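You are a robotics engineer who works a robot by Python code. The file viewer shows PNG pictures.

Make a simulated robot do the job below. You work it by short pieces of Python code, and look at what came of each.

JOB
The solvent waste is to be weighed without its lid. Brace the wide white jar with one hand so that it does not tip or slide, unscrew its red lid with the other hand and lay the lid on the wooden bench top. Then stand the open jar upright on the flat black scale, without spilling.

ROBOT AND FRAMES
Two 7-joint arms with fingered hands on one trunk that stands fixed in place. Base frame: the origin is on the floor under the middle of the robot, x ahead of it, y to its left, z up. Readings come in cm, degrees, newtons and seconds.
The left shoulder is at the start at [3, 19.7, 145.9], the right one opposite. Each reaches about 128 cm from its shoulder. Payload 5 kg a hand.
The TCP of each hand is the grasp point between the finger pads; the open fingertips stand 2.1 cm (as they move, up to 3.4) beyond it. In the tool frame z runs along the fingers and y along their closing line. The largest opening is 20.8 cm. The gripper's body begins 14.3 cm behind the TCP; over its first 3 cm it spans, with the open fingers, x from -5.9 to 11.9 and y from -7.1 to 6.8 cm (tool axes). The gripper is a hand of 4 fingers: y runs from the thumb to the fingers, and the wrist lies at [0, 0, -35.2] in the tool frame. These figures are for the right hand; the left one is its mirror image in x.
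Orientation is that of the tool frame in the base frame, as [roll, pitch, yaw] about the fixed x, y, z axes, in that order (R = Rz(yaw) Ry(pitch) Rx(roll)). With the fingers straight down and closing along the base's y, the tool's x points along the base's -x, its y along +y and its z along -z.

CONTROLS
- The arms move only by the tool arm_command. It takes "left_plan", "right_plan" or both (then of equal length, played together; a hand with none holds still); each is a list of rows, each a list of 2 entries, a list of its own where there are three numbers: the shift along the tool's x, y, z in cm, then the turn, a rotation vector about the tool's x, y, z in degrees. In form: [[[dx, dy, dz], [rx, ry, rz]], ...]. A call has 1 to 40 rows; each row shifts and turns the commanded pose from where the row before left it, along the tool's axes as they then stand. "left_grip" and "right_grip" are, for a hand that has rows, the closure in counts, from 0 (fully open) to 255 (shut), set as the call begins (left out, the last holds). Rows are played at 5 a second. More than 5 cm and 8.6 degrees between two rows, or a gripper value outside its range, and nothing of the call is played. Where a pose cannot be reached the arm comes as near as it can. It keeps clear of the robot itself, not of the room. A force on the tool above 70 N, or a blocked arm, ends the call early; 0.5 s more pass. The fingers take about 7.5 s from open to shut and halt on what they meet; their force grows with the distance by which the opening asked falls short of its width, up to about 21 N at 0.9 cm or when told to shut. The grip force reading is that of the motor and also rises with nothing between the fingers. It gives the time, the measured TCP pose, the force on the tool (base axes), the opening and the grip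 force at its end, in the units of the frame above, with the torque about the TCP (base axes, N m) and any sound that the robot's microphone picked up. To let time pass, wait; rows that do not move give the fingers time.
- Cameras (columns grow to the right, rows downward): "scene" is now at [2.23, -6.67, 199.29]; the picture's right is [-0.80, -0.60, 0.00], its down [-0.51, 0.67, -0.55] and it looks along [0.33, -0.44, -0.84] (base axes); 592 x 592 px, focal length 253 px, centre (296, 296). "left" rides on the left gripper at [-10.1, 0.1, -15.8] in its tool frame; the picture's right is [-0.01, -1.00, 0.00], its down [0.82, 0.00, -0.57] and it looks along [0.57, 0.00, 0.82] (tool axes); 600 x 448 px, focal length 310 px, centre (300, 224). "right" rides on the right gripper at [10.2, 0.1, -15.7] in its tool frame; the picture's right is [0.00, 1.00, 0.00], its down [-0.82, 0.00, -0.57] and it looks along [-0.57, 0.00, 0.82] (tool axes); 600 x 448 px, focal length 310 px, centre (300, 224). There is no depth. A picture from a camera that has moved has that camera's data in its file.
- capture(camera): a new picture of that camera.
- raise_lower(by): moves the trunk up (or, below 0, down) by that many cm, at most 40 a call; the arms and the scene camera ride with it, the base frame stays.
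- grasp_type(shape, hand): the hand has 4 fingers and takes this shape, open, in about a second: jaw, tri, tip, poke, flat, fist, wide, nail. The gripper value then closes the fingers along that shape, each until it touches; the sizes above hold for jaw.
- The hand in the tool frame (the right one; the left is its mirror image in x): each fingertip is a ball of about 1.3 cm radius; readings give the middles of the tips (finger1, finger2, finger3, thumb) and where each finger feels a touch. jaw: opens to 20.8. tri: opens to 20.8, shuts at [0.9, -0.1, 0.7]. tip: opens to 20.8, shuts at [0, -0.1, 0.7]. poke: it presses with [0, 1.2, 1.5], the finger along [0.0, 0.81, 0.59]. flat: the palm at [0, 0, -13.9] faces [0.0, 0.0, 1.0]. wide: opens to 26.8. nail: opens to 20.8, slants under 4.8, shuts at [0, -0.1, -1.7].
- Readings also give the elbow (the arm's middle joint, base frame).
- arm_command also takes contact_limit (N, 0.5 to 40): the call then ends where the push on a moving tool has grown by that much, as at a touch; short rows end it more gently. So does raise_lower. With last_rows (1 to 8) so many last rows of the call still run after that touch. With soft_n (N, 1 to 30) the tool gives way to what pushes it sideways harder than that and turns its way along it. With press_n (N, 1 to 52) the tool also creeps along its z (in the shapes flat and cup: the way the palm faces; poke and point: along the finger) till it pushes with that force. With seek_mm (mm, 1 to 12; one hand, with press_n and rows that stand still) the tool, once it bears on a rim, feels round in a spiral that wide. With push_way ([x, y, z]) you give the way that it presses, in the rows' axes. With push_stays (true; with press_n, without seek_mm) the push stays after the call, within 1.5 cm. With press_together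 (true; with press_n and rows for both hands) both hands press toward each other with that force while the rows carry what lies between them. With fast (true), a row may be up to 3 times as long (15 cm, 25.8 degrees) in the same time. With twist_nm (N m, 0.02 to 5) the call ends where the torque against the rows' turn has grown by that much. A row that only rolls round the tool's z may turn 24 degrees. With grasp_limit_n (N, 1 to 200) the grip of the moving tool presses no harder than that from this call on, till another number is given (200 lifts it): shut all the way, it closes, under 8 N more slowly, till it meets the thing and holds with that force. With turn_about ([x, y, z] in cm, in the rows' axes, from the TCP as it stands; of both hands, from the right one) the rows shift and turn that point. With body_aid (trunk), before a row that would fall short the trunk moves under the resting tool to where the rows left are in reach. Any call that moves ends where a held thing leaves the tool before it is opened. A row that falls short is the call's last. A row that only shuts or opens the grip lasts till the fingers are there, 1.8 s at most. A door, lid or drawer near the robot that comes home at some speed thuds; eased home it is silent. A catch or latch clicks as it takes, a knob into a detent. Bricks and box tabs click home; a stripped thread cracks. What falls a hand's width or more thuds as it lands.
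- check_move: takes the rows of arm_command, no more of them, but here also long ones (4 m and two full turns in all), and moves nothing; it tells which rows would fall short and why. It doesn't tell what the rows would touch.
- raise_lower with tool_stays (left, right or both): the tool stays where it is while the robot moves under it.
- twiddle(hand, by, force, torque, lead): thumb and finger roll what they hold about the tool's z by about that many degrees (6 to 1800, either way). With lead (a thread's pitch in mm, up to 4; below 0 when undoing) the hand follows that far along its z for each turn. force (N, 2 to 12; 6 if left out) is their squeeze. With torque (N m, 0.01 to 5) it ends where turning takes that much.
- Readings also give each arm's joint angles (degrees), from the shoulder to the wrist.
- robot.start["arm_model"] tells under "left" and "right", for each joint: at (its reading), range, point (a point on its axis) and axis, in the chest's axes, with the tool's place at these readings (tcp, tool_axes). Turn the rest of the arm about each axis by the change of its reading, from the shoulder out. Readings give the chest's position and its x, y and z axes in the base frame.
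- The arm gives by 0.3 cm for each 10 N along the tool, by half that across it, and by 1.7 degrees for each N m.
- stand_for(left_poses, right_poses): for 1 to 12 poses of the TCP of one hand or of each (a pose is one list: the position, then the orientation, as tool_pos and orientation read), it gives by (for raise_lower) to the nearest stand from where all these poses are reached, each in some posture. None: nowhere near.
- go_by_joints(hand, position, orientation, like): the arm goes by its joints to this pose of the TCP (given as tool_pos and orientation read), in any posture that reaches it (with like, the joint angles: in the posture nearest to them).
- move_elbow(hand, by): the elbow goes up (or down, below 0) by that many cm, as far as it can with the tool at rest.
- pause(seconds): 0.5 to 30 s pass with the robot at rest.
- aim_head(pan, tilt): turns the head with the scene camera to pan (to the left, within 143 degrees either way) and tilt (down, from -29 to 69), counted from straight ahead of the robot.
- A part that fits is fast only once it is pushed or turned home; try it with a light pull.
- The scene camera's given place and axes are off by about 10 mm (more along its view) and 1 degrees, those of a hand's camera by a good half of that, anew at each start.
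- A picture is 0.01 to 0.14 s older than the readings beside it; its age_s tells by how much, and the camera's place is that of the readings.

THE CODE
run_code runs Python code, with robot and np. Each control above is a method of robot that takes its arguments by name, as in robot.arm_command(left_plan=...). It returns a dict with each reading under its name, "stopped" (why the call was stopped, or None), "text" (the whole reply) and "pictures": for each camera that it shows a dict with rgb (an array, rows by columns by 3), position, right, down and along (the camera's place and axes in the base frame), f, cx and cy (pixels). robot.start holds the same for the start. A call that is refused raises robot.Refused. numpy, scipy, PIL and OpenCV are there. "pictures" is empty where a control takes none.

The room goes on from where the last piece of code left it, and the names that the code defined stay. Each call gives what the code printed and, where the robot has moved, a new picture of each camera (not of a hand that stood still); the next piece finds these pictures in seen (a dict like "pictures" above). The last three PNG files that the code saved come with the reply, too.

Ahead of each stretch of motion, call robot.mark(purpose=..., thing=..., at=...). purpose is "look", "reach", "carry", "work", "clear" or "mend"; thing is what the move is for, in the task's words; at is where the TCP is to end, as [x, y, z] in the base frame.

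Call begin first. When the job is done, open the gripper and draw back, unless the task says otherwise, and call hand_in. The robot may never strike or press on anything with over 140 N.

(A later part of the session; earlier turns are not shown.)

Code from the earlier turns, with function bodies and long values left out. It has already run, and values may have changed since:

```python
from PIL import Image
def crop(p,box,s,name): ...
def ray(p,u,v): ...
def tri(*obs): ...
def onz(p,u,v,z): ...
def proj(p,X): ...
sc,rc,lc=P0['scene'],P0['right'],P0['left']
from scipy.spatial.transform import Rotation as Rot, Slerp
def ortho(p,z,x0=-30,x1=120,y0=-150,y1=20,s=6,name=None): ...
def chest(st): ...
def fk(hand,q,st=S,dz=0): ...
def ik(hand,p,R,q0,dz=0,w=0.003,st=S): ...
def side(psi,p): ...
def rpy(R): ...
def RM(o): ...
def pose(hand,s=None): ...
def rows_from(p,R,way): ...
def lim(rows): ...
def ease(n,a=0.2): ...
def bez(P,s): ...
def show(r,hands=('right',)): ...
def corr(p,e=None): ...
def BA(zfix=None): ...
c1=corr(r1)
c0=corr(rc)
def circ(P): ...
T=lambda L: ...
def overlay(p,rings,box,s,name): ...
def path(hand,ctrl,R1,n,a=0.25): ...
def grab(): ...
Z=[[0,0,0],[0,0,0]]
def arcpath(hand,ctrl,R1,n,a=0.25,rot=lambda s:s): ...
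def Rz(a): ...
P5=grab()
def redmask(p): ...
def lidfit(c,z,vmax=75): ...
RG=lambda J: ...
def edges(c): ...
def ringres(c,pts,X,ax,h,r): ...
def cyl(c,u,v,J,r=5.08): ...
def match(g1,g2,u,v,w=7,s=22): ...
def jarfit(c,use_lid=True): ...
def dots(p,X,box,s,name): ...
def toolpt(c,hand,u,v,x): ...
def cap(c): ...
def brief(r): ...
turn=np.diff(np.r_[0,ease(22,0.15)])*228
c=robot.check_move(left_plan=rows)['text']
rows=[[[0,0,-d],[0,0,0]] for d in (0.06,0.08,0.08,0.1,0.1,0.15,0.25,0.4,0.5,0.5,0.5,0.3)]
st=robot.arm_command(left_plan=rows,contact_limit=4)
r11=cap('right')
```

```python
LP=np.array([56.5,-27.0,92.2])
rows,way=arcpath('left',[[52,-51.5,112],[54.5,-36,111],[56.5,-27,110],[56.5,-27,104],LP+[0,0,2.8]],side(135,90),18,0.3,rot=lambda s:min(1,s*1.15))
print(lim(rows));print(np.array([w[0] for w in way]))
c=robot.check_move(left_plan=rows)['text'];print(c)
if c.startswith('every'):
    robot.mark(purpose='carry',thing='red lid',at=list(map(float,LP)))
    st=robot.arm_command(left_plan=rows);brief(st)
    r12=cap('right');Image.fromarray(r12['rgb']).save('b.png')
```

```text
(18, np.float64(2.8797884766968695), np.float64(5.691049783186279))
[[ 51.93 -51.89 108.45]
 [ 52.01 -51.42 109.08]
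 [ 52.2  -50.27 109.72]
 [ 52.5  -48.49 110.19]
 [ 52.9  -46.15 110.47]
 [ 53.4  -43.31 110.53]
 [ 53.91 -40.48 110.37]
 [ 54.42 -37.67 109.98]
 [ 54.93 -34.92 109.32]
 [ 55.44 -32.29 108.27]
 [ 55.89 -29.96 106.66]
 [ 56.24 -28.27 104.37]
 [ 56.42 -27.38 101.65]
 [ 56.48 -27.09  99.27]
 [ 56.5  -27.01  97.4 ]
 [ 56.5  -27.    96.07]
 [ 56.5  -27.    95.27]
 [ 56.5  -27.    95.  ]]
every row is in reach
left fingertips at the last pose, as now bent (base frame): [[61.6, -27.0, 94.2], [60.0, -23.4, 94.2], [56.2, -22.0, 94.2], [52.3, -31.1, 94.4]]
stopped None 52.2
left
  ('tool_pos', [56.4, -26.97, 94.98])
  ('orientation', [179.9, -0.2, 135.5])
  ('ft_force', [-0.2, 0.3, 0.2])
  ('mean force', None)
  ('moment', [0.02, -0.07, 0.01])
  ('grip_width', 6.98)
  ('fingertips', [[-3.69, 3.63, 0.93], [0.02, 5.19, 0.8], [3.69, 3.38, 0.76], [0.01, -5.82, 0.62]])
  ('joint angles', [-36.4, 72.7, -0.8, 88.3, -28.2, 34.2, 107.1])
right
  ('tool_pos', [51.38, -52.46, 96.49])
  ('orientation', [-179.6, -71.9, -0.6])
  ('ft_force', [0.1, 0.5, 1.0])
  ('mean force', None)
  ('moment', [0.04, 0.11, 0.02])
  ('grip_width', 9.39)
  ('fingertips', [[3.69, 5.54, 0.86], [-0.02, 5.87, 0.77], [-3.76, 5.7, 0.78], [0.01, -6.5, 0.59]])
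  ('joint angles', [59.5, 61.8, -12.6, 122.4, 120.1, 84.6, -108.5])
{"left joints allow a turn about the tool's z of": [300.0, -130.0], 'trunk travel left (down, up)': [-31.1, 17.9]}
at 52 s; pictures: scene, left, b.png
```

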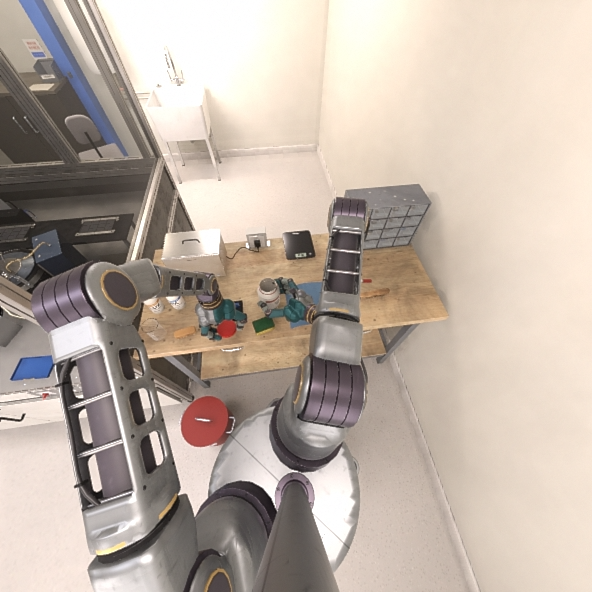

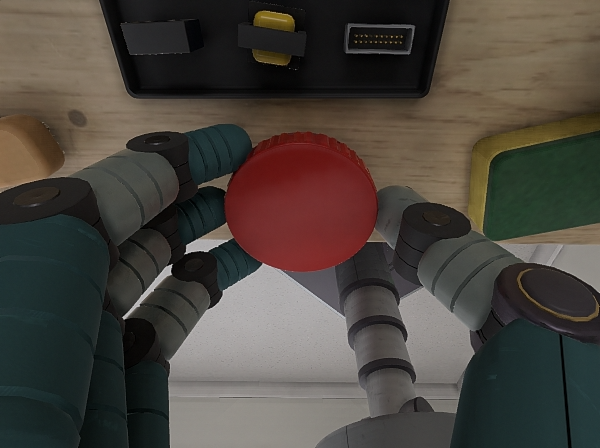

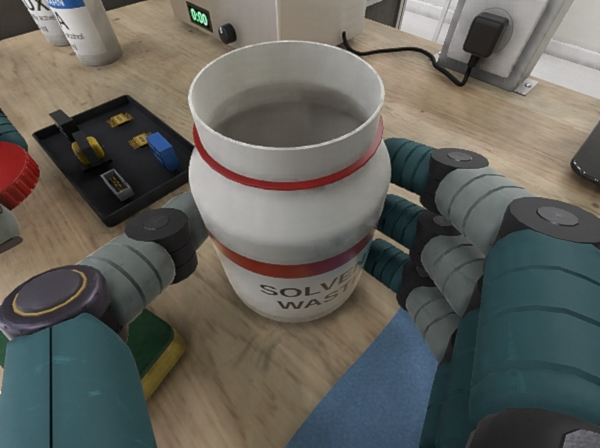

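```python
P12=grab();l12=corr(P12['left']);p,R=pose('left')
a=R.T@(onz(l12,220,98,91.5)-p);b=R.T@(onz(l12,375,242,90)-p);s_=R.T@(onz(l12,472,150,90.5)-p);print(a,b,s_)
dx=float(np.clip((a[0]+b[0])/2,-0.6,0.6));print(dx)
if a[0]-dx<-5.2 and b[0]-dx>5:
    ds=np.array([0.4,0.5,0.5,0.5,0.35,0.25,0.15,0.12,0.1,0.1,0.1,0.1,0.1,0.1,0.1,0.1,0.1])
    rows=[[[dx/4 if i<4 else 0,0,float(d)],[0,0,0]] for i,d in enumerate(ds)]
    robot.mark(purpose='carry',thing='red lid',at=list(map(float,LP)))
    st=robot.arm_command(left_plan=rows,contact_limit=3.5);show(st,('left',))
    r13=cap('right');crop(r13,(0,100,150,300),5,'b.png')
```

```text
[-5.78  4.45  3.47] [ 5.84 -6.4   4.99] [ -2.33 -11.6    4.45]
0.028947150276986022
stopped stopped in row 9 (left hand): the force on the tool changed by as much as was asked; the commanded pose now lies on the row's line, as far along as the tool got clock 54.6
left_tool_pos [56.39, -26.92, 92.32]
left_orientation [180.0, 0.3, 135.0]
left_ft_force [0.1, 0.8, 0.2]
left_moment [-0.05, -0.02, -0.01]
left_grip_width 6.98
left_grip_force 21.3
left_shape jaw
left_fingertips [[-3.69, 3.63, 0.93], [0.02, 5.19, 0.8], [3.69, 3.38, 0.76], [0.01, -5.82, 0.62]]
left_touch [[-3.09, 2.77, 0.82], [-0.18, 4.06, 0.75], [3.06, 2.63, 0.83], [-0.19, -4.56, 0.6]]
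left_joint angles [-36.2, 75.0, -1.5, 87.7, -28.5, 32.0, 106.8]
left_elbow [41.33, -3.88, 163.3]
{"left joints allow a turn about the tool's z of": [300.0, -130.0], 'trunk travel left (down, up)': [-31.1, 17.9], 'chest position': [0.47, -0.48, 145.76], 'head pan, tilt': [-52.9, 56.7], 'stopped in row 9 (left hand)': "the force on the tool changed by as much as was asked; the commanded pose now lies on the row's line, as far along as the tool got"}
at 55 s; pictures: scene, left, b.png
```

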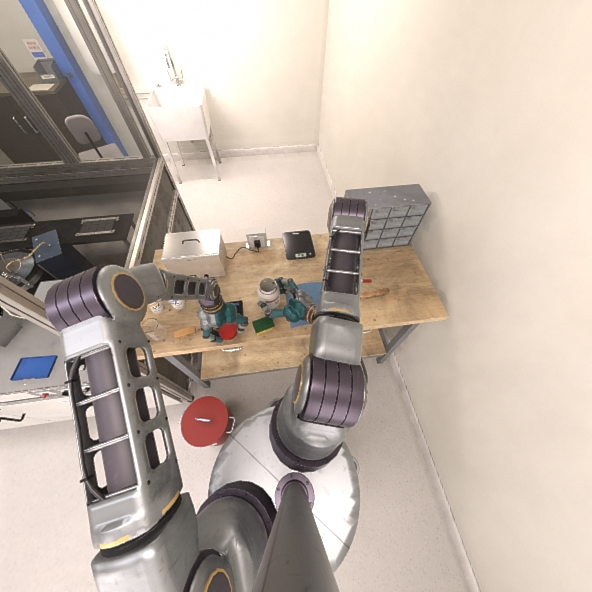

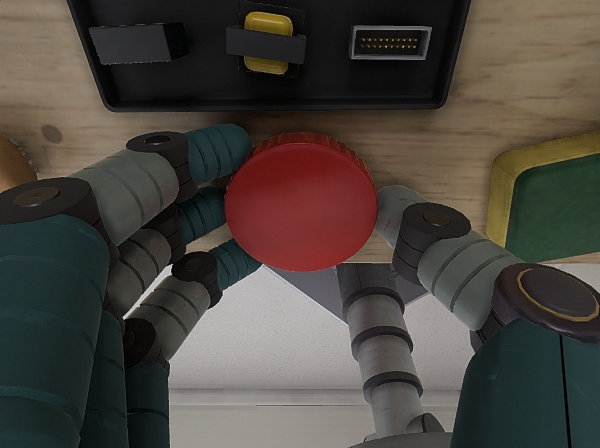

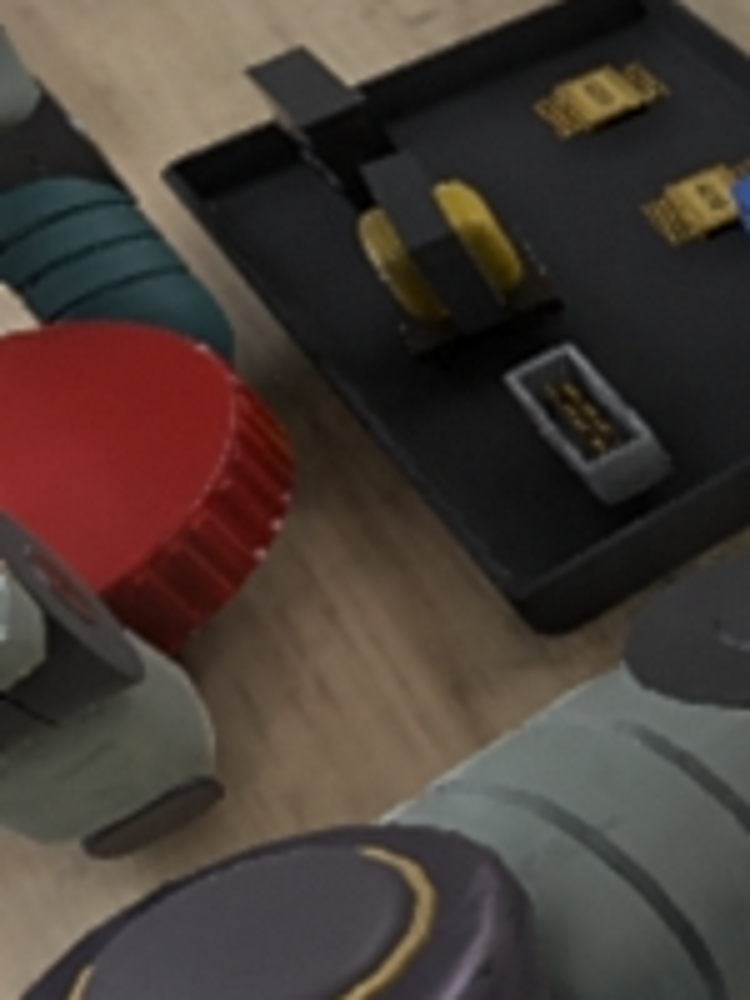

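```python
robot.mark(purpose='clear',thing='red lid',at=[58,-22,116])
st=robot.arm_command(left_plan=[Z],left_grip=124);show(st,('left',))
p,R=pose('left')
if st['left_grip_width']>10:
    rows,way=arcpath('left',[p+[0,0,10],p+[0,0,16],[58,-22,116]],R,12,0.35)
    st=robot.arm_command(left_plan=rows);brief(st)
r14=cap('right');Image.fromarray(r14['rgb']).resize((1200,896),Image.BICUBIC).save('b.png')
```

```text
stopped None clock 56.5
left_tool_pos [56.4, -26.93, 92.33]
left_orientation [180.0, 0.3, 135.0]
left_ft_force [0.0, 0.2, -0.2]
left_mean force [-0.08, -0.12, 0.28]
left_moment [0.02, 0.03, -0.03]
left_grip_width 10.78
left_grip_force 0.0
left_shape jaw
left_fingertips [[-3.67, 6.56, 0.82], [0.04, 6.69, 0.95], [3.74, 6.6, 0.86], [-0.01, -6.95, 0.6]]
left_joint angles [-36.2, 75.0, -1.5, 87.6, -28.5, 32.0, 106.8]
left_elbow [41.33, -3.88, 163.3]
{"left joints allow a turn about the tool's z of": [300.0, -130.0], 'trunk travel left (down, up)': [-31.1, 17.9], 'chest position': [0.48, -0.48, 145.76], 'head pan, tilt': [-52.9, 56.7]}
stopped None 59.5
left
  ('tool_pos', [57.86, -22.04, 116.04])
  ('orientation', [-180.0, 0.2, 135.1])
  ('ft_force', [0.4, -0.2, 0.3])
  ('mean force', None)
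  ('moment', [-0.03, 0.0, -0.02])
  ('grip_width', 10.77)
  ('fingertips', [[-3.67, 6.56, 0.82], [0.04, 6.69, 0.95], [3.74, 6.6, 0.86], [-0.06, -7.04, 0.56]])
  ('joint angles', [-35.1, 52.0, 2.5, 95.1, -24.6, 47.6, 100.9])
right
  ('tool_pos', [51.39, -52.45, 96.49])
  ('orientation', [-179.6, -71.9, -0.6])
  ('ft_force', [0.3, -0.4, 1.3])
  ('mean force', None)
  ('moment', [0.0, 0.13, 0.01])
  ('grip_width', 9.39)
  ('fingertips', [[3.69, 5.54, 0.86], [-0.02, 5.87, 0.77], [-3.76, 5.7, 0.78], [0.01, -6.5, 0.59]])
  ('joint angles', [59.5, 61.8, -12.6, 122.4, 120.1, 84.5, -108.5])
{"left joints allow a turn about the tool's z of": [300.0, -130.0], 'trunk travel left (down, up)': [-31.1, 17.9]}
at 59 s; pictures: scene, left, b.png
```

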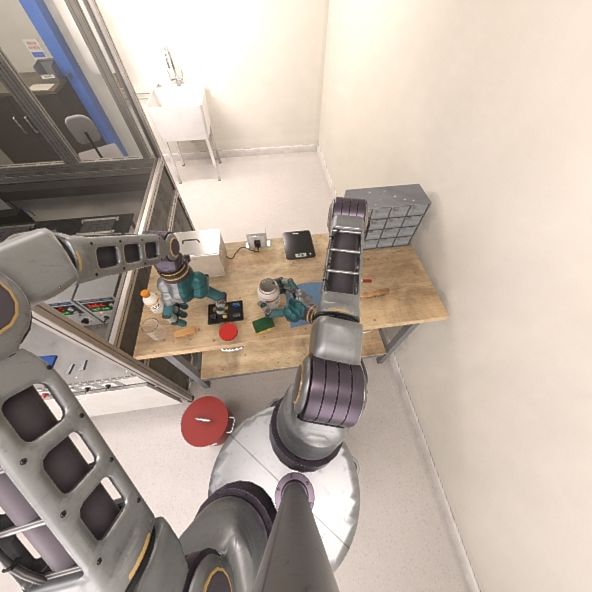

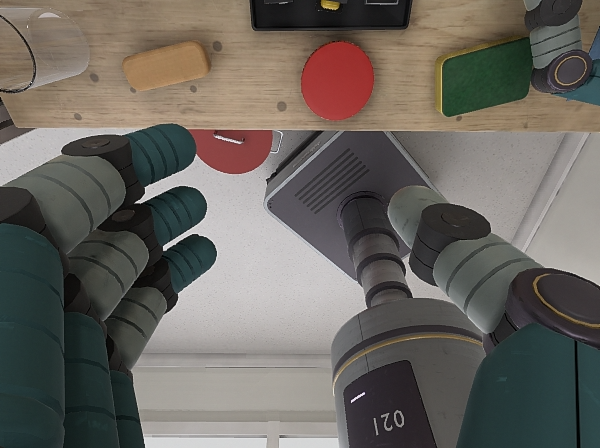

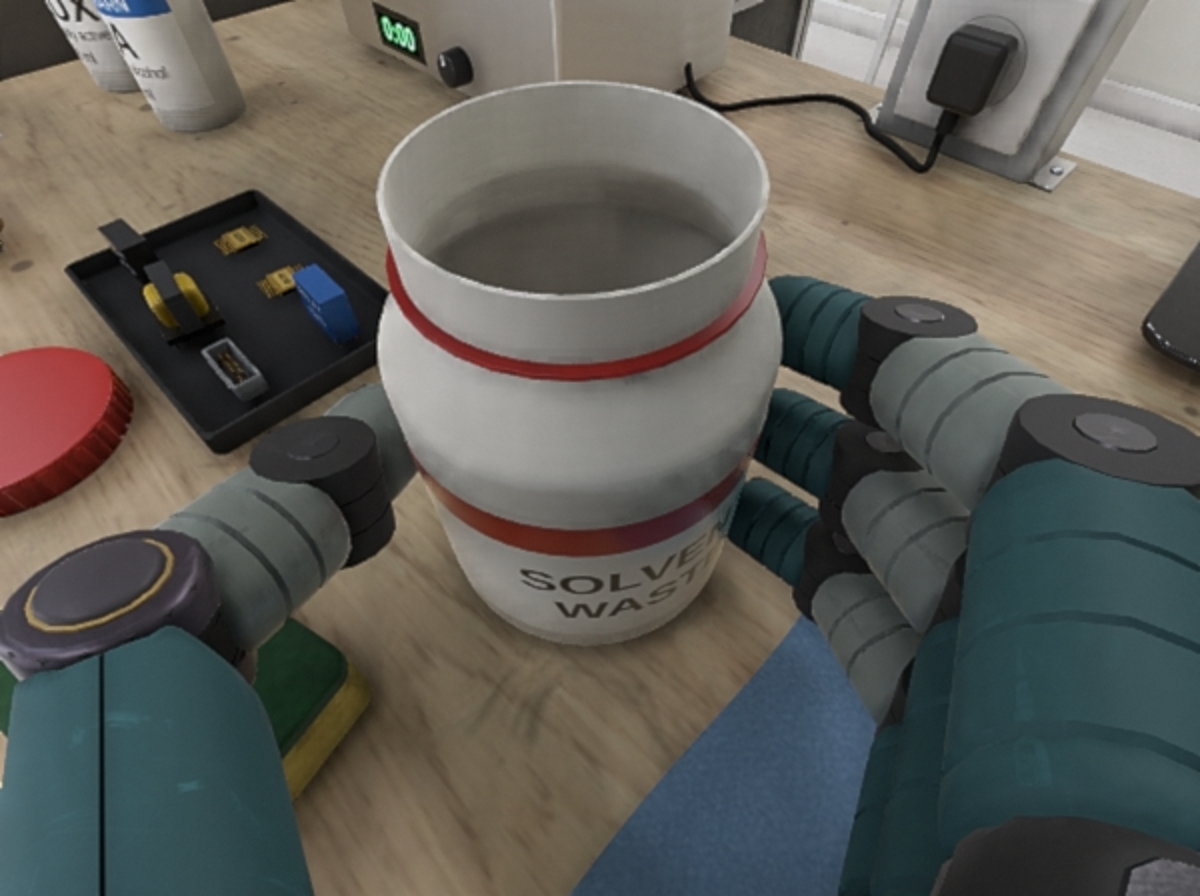

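```python
p,R=pose('right')
R1=Rz(-30)@Rot.from_euler('y',1.3,degrees=True).as_matrix()@R
SC=np.array([62.35,-91.2,98.45])
rows,way=arcpath('right',[p+[0,0,7],[53,-60,103],[60,-83,103],[62.35,-91.2,105],SC+[0,0,2.0]],R1,32,0.35)
print(lim(rows));print(np.array([w[0] for w in way[::3]]))
c=robot.check_move(right_plan=rows)['text'];print(c)
if c.startswith('every'):
    robot.mark(purpose='carry',thing='open jar',at=list(map(float,SC)))
    st=robot.arm_command(right_plan=rows);show(st)
```

```text
(32, np.float64(2.137593414361396), np.float64(1.4433823389042495))
[[ 51.39 -52.45  96.59]
 [ 51.43 -52.63  98.  ]
 [ 51.89 -54.48 100.41]
 [ 53.06 -58.92 101.94]
 [ 54.73 -64.92 102.7 ]
 [ 56.48 -71.08 103.08]
 [ 58.26 -77.24 103.28]
 [ 60.03 -83.26 103.29]
 [ 61.39 -87.92 102.95]
 [ 62.2  -90.7  101.84]
 [ 62.35 -91.2  100.55]]
every row is in reach
right fingertips at the last pose, as now bent (base frame): [[61.3, -96.9, 103.7], [60.1, -96.6, 100.2], [59.1, -95.8, 96.8], [66.1, -85.8, 100.3]]
stopped None clock 66.3
right_tool_pos [62.41, -90.94, 100.37]
right_orientation [-179.9, -70.8, -30.0]
right_ft_force [-0.4, 0.3, -2.8]
right_moment [-0.02, 0.0, -0.01]
right_grip_width 9.39
right_grip_force 20.5
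right_shape jaw
right_fingertips [[3.69, 5.54, 0.86], [-0.02, 5.87, 0.77], [-3.76, 5.7, 0.78], [0.01, -6.5, 0.59]]
right_touch [[3.55, 4.56, 0.62], [-0.12, 4.76, 0.73], [-3.55, 4.82, 1.14], [0.11, -5.19, 0.73]]
right_joint angles [58.2, 57.1, -8.5, 91.4, 144.8, 58.1, -83.5]
right_elbow [24.78, -61.87, 154.27]
{"right joints allow a turn about the tool's z of": [350.0, -120.0], 'trunk travel left (down, up)': [-31.1, 17.9], 'chest position': [0.48, -0.63, 145.64], 'head pan, tilt': [-52.9, 56.7]}
at 66 s; pictures: scene, right
```

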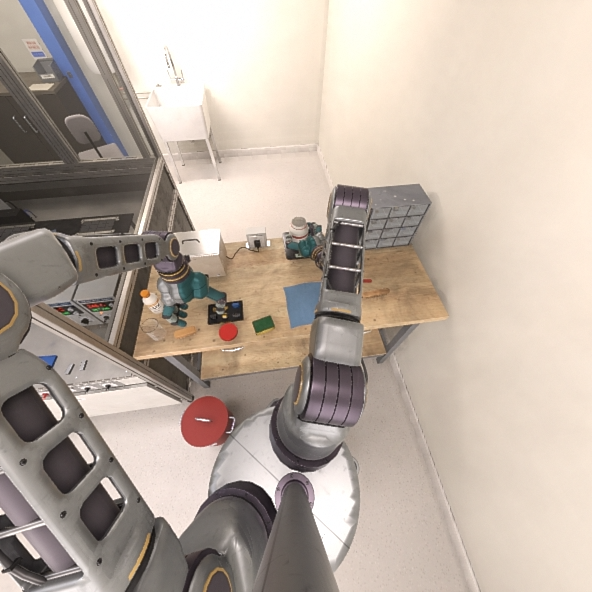

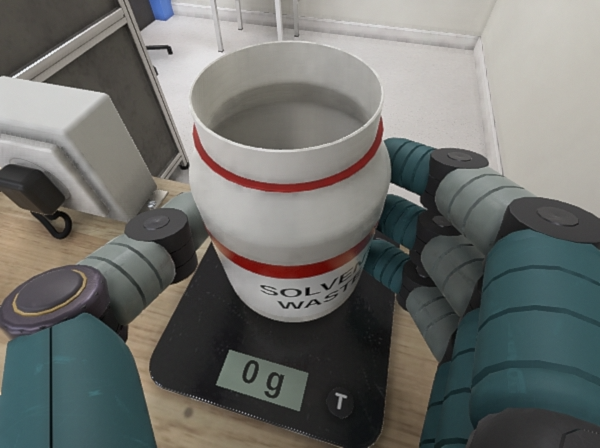

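```python
P15=grab();c15=corr(P15['right']);p,R=pose('right')
X,e=tri((c15,340,402),(c1,259/4,70+368/4),(c0,180,318.2));print(X,e)
zt=X[2]-0.15
A_=onz(c15,140,385,zt);B_=onz(c15,380,458,zt);u=(A_-B_)/np.linalg.norm(A_-B_);nrm=np.array([u[1],-u[0],0])
Cc=(A_+B_)/2+nrm*10.9;print(A_,B_,nrm,Cc)
base=p+Rz(-30)@np.array([0.55,0.35,-6.45]);print(base)
d=np.clip((Cc-base)[:2],-0.7,0.7);print(d)
gap=base[2]-zt;print(gap)
dz=np.cumsum([0.15,0.25,0.3,0.3,0.25,0.2,0.15]+[0.12]*12)
way=[(p+np.r_[d*min(1,(i+1)/4),-z],R) for i,z in enumerate(dz)]
if np.linalg.norm((Cc-base)[:2])<1.5:
    robot.mark(purpose='carry',thing='open jar',at=[float(p[0]+d[0]),float(p[1]+d[1]),float(p[2]-gap)])
    st=robot.arm_command(right_plan=rows_from(p,R,way),contact_limit=4);show(st)
```

```text
[ 53.36 -89.25  91.67] [0.06, 0.1, 0.07]
[ 61.13 -77.86  91.52] [ 49.67 -89.64  91.52] [ 0.72 -0.7   0.  ] [ 63.21 -91.35  91.52]
[ 63.06 -90.91  93.92]
[ 0.15 -0.43]
2.3971759994670805
stopped stopped in row 16 (right hand): the force on the tool changed by as much as was asked; the commanded pose now lies on the row's line, as far along as the tool got clock 69.9
right_tool_pos [62.53, -91.51, 98.27]
right_orientation [-179.7, -70.6, -30.2]
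right_ft_force [0.2, -0.2, 0.7]
right_moment [0.03, 0.02, 0.03]
right_grip_width 9.39
right_grip_force 20.9
right_shape jaw
right_fingertips [[3.69, 5.54, 0.86], [-0.02, 5.87, 0.77], [-3.76, 5.7, 0.78], [0.01, -6.5, 0.59]]
right_touch [[3.65, 4.62, 0.68], [-0.14, 4.81, 0.74], [-3.62, 4.73, 1.1], [0.12, -5.24, 0.67]]
right_joint angles [58.6, 59.7, -8.6, 88.5, 144.5, 57.9, -82.9]
right_elbow [24.87, -61.7, 152.21]
{"right joints allow a turn about the tool's z of": [350.0, -120.0], 'trunk travel left (down, up)': [-31.1, 17.9], 'chest position': [0.47, -0.62, 145.64], 'head pan, tilt': [-52.9, 56.7], 'stopped in row 16 (right hand)': "the force on the tool changed by as much as was asked; the commanded pose now lies on the row's line, as far along as the tool got"}
at 70 s; pictures: scene, right
```

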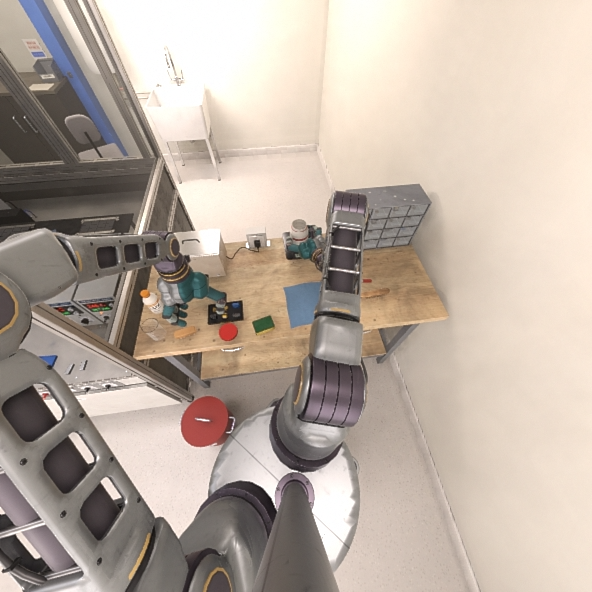

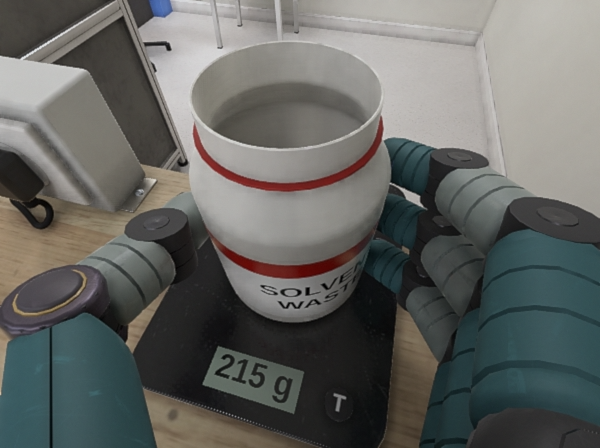

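```python
p,R=pose('right');end=p-R[:,2]*22+[0,0,4]
robot.mark(purpose='clear',thing='open jar',at=list(map(float,end)))
st=robot.arm_command(right_plan=[Z],right_grip=78);show(st)
if st['right_grip_width']>13:
    p,R=pose('right')
    rows,way=arcpath('right',[p-R[:,2]*12,end],R,14,0.35)
    c=robot.check_move(right_plan=rows)['text'];print(c)
    if c.startswith('every'):
        st=robot.arm_command(right_plan=rows);show(st)
s16=cap('scene');crop(s16,(125,200,345,370),5,'a.png');crop(sc,(125,200,345,370),5,'b.png')
```

```text
stopped None clock 71.6
right_tool_pos [62.55, -91.51, 98.27]
right_orientation [-179.8, -70.7, -29.9]
right_ft_force [-0.4, -0.7, 0.2]
right_mean force [-0.01, -0.06, 0.13]
right_moment [0.02, 0.0, 0.01]
right_grip_width 14.33
right_grip_force 0.0
right_shape jaw
right_fingertips [[3.74, 8.5, 0.86], [0.0, 8.37, 0.76], [-3.73, 8.52, 0.75], [-0.03, -8.7, 0.56]]
right_joint angles [58.6, 59.8, -8.6, 88.5, 144.6, 58.1, -83.0]
right_elbow [24.87, -61.7, 152.21]
{"right joints allow a turn about the tool's z of": [350.0, -120.0], 'trunk travel left (down, up)': [-31.1, 17.9], 'chest position': [0.47, -0.62, 145.64], 'head pan, tilt': [-52.9, 56.7]}
every row is in reach
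right fingertips at the last pose, as now bent (base frame): [[42.0, -89.4, 112.8], [41.0, -88.7, 109.4], [39.9, -88.2, 105.9], [49.4, -73.9, 109.4]]
stopped None clock 74.7
right_tool_pos [44.59, -81.21, 109.67]
right_orientation [179.9, -70.5, -30.1]
right_ft_force [0.2, 0.0, -0.3]
right_moment [-0.01, 0.05, 0.06]
right_grip_width 14.31
right_grip_force 0.1
right_shape jaw
right_fingertips [[3.74, 8.5, 0.86], [0.0, 8.37, 0.76], [-3.73, 8.52, 0.75], [-0.03, -8.7, 0.56]]
right_joint angles [64.3, 41.3, -13.6, 122.5, 137.3, 74.6, -89.3]
right_elbow [17.07, -61.06, 166.06]
{"right joints allow a turn about the tool's z of": [330.0, -130.0], 'trunk travel left (down, up)': [-31.1, 17.9], 'chest position': [0.46, -0.54, 145.58], 'head pan, tilt': [-52.9, 56.7]}
at 75 s; pictures: scene, right, a.png, b.png
```

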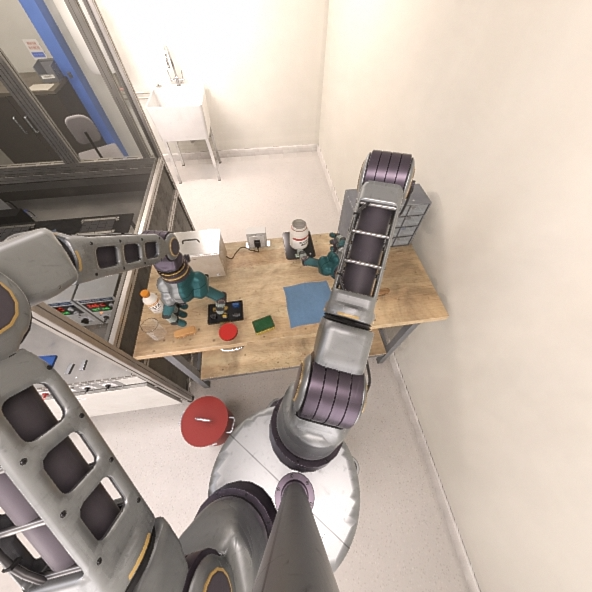

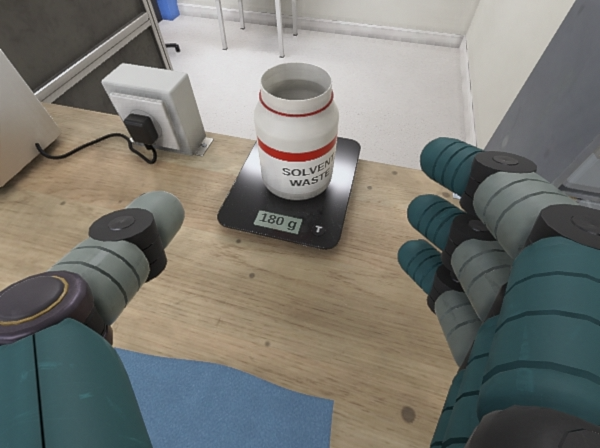

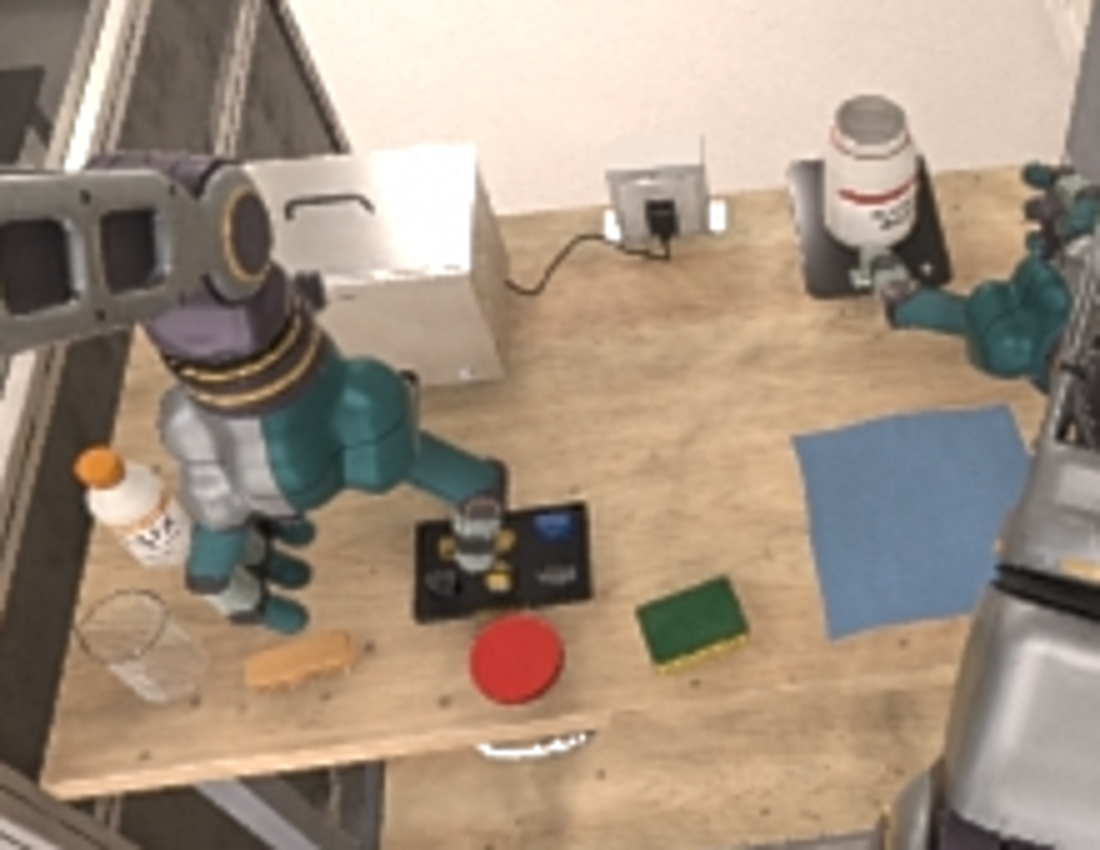

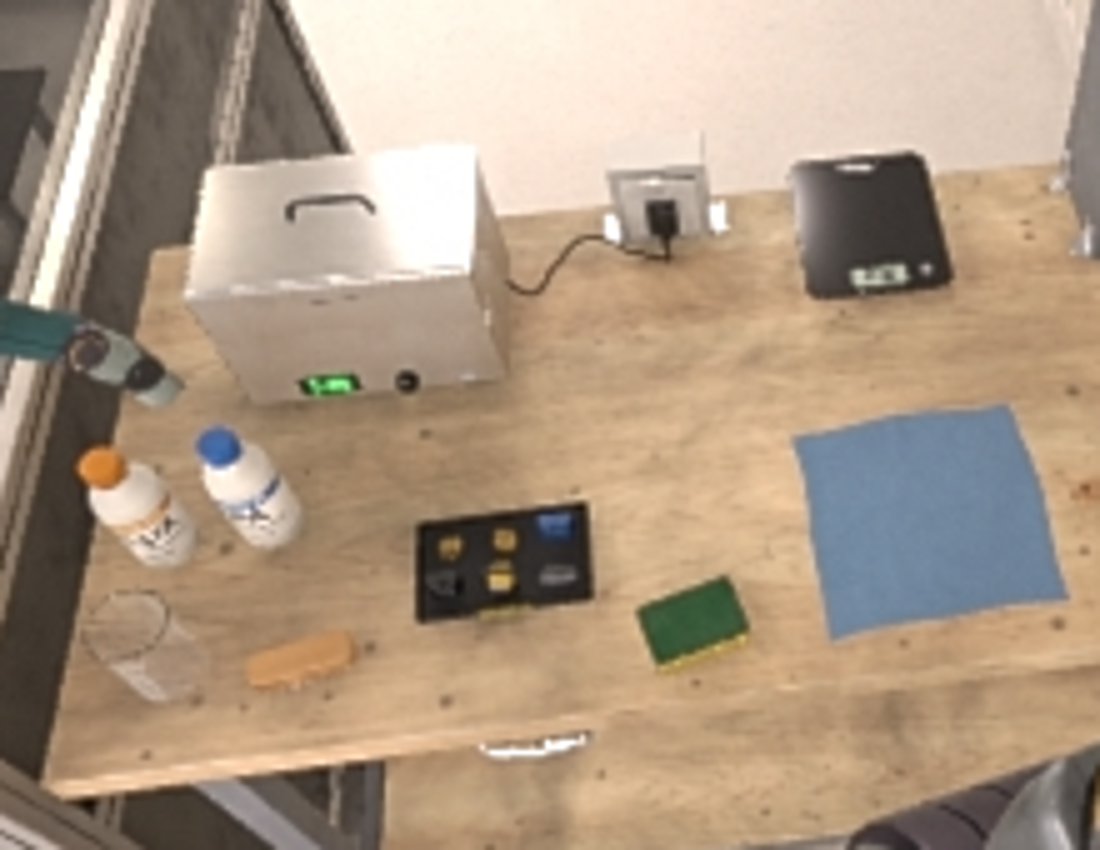

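Request:
hand_in()

```text
Handed in.
```

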